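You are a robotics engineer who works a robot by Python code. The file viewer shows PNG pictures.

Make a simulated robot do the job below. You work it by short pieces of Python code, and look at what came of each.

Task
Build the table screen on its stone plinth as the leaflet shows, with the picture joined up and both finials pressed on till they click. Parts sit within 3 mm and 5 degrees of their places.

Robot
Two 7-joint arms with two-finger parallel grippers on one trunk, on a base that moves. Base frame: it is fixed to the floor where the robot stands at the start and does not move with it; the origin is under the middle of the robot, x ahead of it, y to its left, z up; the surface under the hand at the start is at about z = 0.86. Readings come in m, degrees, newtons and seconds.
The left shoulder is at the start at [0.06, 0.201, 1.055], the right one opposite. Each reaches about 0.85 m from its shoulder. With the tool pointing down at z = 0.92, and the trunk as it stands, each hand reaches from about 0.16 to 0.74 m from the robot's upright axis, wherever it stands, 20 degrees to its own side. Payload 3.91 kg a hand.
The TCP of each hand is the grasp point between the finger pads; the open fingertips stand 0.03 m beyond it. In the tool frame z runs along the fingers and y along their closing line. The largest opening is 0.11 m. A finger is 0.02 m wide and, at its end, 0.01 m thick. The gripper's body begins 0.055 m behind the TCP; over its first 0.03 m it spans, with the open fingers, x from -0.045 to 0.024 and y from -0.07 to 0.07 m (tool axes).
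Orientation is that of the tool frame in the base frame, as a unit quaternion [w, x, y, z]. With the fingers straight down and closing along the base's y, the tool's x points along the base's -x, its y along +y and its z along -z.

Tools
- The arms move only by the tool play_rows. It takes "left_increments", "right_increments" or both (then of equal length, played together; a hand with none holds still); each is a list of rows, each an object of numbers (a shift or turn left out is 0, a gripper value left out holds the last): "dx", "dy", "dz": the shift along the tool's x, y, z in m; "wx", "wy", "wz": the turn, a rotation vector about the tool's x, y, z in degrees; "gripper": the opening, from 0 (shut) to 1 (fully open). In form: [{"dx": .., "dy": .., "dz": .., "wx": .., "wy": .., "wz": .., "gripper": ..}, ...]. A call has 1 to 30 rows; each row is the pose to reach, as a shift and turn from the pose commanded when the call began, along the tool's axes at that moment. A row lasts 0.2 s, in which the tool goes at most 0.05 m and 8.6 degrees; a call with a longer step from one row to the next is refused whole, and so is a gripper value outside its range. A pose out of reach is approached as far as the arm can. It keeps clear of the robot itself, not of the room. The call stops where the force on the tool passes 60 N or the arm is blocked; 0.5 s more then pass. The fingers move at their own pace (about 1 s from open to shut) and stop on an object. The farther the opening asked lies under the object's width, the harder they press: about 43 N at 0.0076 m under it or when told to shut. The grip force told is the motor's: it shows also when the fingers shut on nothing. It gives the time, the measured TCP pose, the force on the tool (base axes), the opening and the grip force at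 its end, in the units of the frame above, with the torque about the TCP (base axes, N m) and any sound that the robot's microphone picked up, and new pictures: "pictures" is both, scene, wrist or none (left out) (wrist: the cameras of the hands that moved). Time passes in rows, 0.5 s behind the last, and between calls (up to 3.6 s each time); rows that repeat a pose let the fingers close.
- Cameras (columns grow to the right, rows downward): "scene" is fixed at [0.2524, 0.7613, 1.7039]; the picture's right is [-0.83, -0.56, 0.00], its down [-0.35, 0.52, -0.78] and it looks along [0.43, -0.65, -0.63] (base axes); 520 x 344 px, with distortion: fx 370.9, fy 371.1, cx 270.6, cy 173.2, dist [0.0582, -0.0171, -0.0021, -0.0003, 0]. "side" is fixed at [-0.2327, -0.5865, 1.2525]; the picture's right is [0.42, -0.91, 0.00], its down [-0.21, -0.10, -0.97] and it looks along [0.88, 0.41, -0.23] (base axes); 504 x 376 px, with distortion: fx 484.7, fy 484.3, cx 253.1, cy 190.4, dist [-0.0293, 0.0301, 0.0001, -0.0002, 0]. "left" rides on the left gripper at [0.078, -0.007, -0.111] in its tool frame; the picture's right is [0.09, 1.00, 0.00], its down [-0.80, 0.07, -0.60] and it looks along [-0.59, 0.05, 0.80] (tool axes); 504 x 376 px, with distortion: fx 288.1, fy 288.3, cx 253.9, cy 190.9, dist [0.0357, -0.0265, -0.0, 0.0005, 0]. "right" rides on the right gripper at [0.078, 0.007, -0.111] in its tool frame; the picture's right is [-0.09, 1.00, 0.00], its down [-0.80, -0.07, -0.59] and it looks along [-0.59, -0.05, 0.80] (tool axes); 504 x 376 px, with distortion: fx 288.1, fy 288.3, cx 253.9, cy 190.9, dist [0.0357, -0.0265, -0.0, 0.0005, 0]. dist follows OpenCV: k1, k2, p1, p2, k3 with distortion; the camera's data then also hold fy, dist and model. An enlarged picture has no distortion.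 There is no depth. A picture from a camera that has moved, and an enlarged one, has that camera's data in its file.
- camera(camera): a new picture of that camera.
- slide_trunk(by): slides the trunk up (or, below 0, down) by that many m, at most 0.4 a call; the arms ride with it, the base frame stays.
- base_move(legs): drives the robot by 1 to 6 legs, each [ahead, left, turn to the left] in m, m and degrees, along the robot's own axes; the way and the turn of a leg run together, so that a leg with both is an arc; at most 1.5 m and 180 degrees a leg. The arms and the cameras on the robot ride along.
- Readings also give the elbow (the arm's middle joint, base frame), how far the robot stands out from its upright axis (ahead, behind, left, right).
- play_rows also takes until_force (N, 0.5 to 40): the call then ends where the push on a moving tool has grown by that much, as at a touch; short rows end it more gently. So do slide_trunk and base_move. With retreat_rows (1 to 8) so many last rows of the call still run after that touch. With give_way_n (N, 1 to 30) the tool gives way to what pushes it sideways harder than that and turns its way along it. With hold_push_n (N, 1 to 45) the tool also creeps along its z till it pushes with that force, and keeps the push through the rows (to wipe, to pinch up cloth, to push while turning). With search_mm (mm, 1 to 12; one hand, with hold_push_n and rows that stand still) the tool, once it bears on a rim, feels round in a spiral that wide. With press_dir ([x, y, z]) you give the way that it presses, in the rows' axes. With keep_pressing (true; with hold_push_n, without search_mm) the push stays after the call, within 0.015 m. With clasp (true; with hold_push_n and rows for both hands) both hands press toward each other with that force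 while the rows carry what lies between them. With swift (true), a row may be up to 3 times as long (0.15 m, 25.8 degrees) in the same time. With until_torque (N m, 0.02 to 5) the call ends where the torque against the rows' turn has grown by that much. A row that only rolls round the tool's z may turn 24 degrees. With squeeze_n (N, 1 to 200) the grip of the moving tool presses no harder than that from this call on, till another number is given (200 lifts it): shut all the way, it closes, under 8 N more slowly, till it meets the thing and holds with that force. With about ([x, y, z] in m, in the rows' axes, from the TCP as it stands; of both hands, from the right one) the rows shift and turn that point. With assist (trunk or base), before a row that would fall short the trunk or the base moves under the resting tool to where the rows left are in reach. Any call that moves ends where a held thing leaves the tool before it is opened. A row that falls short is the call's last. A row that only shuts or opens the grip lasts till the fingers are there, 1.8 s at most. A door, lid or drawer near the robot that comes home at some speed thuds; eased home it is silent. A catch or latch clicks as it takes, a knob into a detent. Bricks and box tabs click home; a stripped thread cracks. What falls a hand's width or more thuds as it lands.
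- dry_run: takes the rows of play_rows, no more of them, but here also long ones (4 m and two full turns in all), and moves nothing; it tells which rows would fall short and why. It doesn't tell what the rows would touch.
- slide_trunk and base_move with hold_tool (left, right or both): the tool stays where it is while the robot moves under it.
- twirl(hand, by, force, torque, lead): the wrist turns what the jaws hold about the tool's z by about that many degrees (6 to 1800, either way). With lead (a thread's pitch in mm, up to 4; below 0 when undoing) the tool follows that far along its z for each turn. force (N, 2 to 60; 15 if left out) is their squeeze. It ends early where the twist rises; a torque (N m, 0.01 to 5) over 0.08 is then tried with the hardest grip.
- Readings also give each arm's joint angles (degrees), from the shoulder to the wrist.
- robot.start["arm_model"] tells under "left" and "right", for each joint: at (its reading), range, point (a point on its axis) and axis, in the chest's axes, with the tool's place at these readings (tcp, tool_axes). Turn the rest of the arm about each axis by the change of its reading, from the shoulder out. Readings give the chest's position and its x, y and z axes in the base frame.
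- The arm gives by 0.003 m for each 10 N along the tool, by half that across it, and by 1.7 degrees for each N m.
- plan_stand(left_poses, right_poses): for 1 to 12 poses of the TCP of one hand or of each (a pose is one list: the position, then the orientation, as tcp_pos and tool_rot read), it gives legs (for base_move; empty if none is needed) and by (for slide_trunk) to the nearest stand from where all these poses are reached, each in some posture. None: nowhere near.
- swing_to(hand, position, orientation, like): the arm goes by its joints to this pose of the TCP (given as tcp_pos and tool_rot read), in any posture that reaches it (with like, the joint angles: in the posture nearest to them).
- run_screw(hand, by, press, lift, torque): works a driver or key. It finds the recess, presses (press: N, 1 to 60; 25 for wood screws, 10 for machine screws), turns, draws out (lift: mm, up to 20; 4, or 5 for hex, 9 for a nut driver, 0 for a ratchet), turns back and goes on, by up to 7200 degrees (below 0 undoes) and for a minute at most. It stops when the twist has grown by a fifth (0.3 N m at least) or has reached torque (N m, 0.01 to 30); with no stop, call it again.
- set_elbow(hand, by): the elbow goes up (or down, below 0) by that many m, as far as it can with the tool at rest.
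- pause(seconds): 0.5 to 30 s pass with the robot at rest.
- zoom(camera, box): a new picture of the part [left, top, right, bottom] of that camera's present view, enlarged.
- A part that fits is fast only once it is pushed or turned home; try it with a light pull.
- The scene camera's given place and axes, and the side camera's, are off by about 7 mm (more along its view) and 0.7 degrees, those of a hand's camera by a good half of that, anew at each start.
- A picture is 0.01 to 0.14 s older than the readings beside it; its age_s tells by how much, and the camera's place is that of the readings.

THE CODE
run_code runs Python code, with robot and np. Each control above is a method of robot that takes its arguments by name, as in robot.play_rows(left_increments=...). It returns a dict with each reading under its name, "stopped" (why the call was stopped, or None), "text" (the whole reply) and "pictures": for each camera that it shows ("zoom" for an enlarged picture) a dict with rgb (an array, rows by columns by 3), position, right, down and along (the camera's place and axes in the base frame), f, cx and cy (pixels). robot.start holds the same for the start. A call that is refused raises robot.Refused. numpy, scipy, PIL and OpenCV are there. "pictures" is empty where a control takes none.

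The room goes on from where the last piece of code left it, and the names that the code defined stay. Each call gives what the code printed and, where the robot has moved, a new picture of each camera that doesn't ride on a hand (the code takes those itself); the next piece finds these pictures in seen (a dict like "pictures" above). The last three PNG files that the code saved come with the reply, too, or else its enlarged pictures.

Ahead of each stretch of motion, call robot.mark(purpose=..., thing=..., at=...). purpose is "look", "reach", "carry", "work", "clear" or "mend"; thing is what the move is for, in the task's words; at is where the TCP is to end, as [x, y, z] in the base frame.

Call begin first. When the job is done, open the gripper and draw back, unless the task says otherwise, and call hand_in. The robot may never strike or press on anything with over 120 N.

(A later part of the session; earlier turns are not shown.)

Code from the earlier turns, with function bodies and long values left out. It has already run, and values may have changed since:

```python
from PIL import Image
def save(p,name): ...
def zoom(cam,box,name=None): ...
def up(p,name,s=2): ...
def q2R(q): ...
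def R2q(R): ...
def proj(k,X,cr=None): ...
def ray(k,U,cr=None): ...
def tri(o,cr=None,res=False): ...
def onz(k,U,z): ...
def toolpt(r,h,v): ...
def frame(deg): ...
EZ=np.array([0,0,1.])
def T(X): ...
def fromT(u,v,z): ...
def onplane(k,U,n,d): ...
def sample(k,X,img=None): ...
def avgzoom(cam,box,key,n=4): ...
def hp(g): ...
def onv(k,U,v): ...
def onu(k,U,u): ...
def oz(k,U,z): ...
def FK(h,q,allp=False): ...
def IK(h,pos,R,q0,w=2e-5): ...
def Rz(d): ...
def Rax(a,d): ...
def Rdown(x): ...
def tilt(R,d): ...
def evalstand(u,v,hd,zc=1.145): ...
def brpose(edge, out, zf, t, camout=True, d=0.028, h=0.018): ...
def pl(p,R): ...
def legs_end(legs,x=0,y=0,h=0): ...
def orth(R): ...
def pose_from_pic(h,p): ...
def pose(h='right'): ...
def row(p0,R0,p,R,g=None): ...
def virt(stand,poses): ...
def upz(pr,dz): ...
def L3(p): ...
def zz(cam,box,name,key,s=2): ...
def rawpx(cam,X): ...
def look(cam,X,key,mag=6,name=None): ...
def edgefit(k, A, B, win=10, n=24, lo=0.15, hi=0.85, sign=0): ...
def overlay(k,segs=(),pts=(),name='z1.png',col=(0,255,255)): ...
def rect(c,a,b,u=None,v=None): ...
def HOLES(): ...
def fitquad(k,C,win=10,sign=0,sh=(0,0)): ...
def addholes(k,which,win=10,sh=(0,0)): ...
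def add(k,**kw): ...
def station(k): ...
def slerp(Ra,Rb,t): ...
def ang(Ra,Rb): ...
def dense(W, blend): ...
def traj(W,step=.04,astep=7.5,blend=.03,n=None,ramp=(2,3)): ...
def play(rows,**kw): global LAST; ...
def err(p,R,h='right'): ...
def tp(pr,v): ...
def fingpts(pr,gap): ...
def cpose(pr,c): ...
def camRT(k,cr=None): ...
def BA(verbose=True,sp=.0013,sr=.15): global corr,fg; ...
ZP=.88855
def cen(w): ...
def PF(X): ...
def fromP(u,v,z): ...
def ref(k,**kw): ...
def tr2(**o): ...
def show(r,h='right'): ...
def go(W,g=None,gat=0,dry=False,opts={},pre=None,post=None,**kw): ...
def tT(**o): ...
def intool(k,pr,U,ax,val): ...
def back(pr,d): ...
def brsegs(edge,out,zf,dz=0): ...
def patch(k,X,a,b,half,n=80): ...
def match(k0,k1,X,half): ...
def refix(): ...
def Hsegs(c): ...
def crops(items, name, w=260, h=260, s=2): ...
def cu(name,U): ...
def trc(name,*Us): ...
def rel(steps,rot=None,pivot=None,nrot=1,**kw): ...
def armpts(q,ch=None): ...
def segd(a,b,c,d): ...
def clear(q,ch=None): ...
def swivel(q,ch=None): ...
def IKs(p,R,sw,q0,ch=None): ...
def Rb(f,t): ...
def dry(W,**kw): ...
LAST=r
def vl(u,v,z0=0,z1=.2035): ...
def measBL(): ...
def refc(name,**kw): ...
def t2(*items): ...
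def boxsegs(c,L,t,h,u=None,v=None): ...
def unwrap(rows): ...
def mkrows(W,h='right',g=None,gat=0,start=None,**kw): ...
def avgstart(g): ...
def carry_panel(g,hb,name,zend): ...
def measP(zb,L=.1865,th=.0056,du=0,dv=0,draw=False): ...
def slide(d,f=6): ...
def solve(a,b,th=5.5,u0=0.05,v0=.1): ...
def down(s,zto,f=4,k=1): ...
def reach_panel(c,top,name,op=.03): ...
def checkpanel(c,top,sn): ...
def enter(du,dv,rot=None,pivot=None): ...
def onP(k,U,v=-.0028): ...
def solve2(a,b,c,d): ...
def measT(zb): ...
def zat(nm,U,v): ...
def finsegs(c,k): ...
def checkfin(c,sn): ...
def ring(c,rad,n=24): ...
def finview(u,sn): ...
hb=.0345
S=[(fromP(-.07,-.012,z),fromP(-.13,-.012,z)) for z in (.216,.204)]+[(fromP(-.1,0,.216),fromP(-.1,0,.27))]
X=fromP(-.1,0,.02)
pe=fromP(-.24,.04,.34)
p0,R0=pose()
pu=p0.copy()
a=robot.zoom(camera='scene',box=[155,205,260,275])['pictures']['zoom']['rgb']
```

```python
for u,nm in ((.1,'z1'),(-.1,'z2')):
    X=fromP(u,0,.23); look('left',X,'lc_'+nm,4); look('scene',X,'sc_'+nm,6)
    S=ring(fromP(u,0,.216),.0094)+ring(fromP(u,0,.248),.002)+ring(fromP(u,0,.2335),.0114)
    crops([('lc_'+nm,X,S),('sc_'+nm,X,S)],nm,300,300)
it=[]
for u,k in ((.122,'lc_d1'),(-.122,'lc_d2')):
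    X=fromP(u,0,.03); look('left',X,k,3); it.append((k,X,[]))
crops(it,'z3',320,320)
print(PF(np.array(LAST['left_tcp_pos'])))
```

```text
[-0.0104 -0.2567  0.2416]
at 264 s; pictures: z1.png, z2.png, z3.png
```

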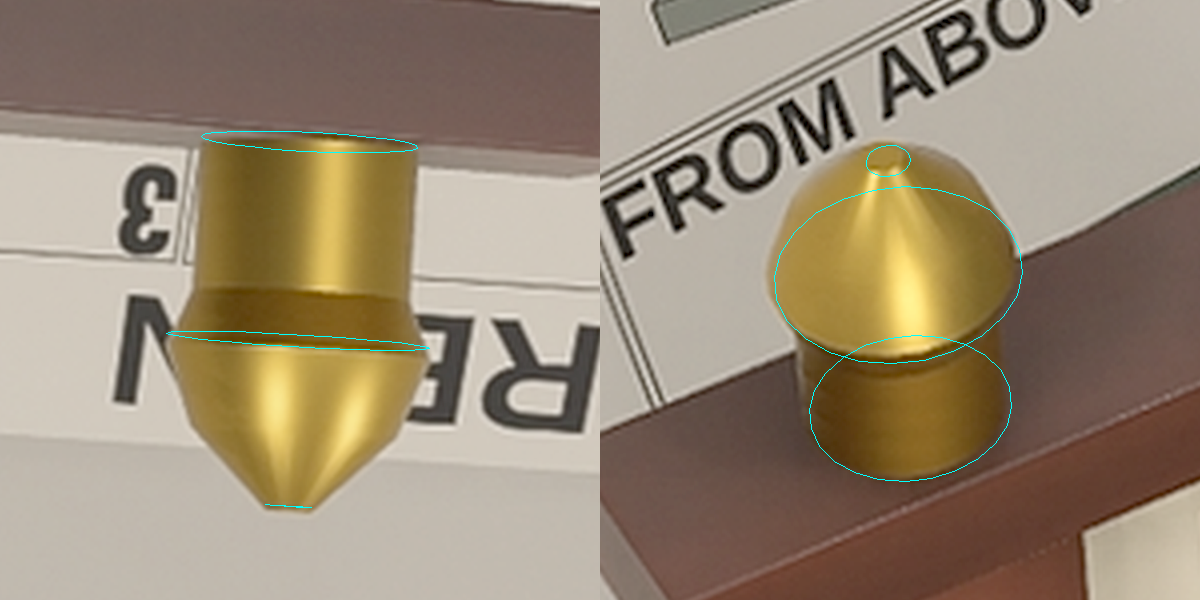

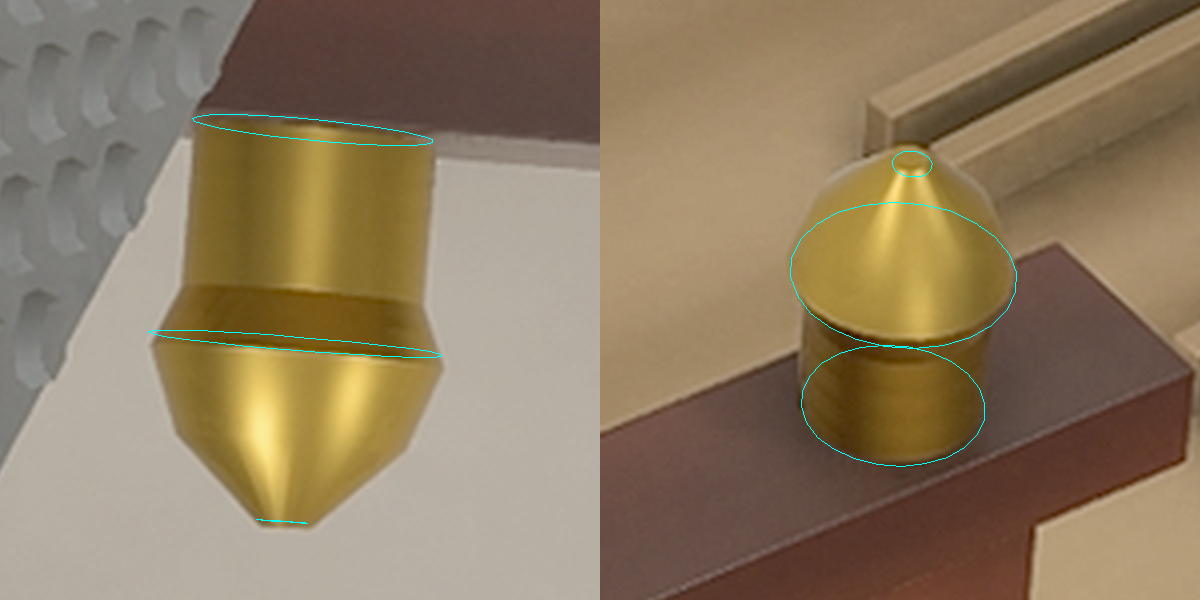

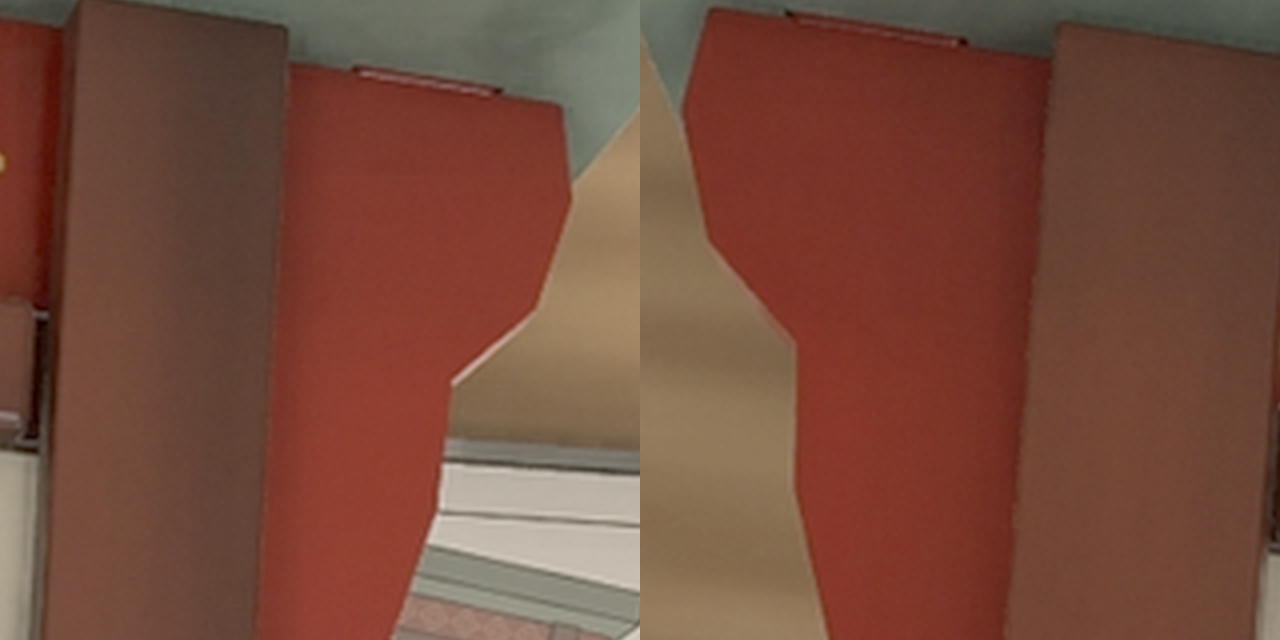

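Request:
hand_in()

```text
Handed in.
```

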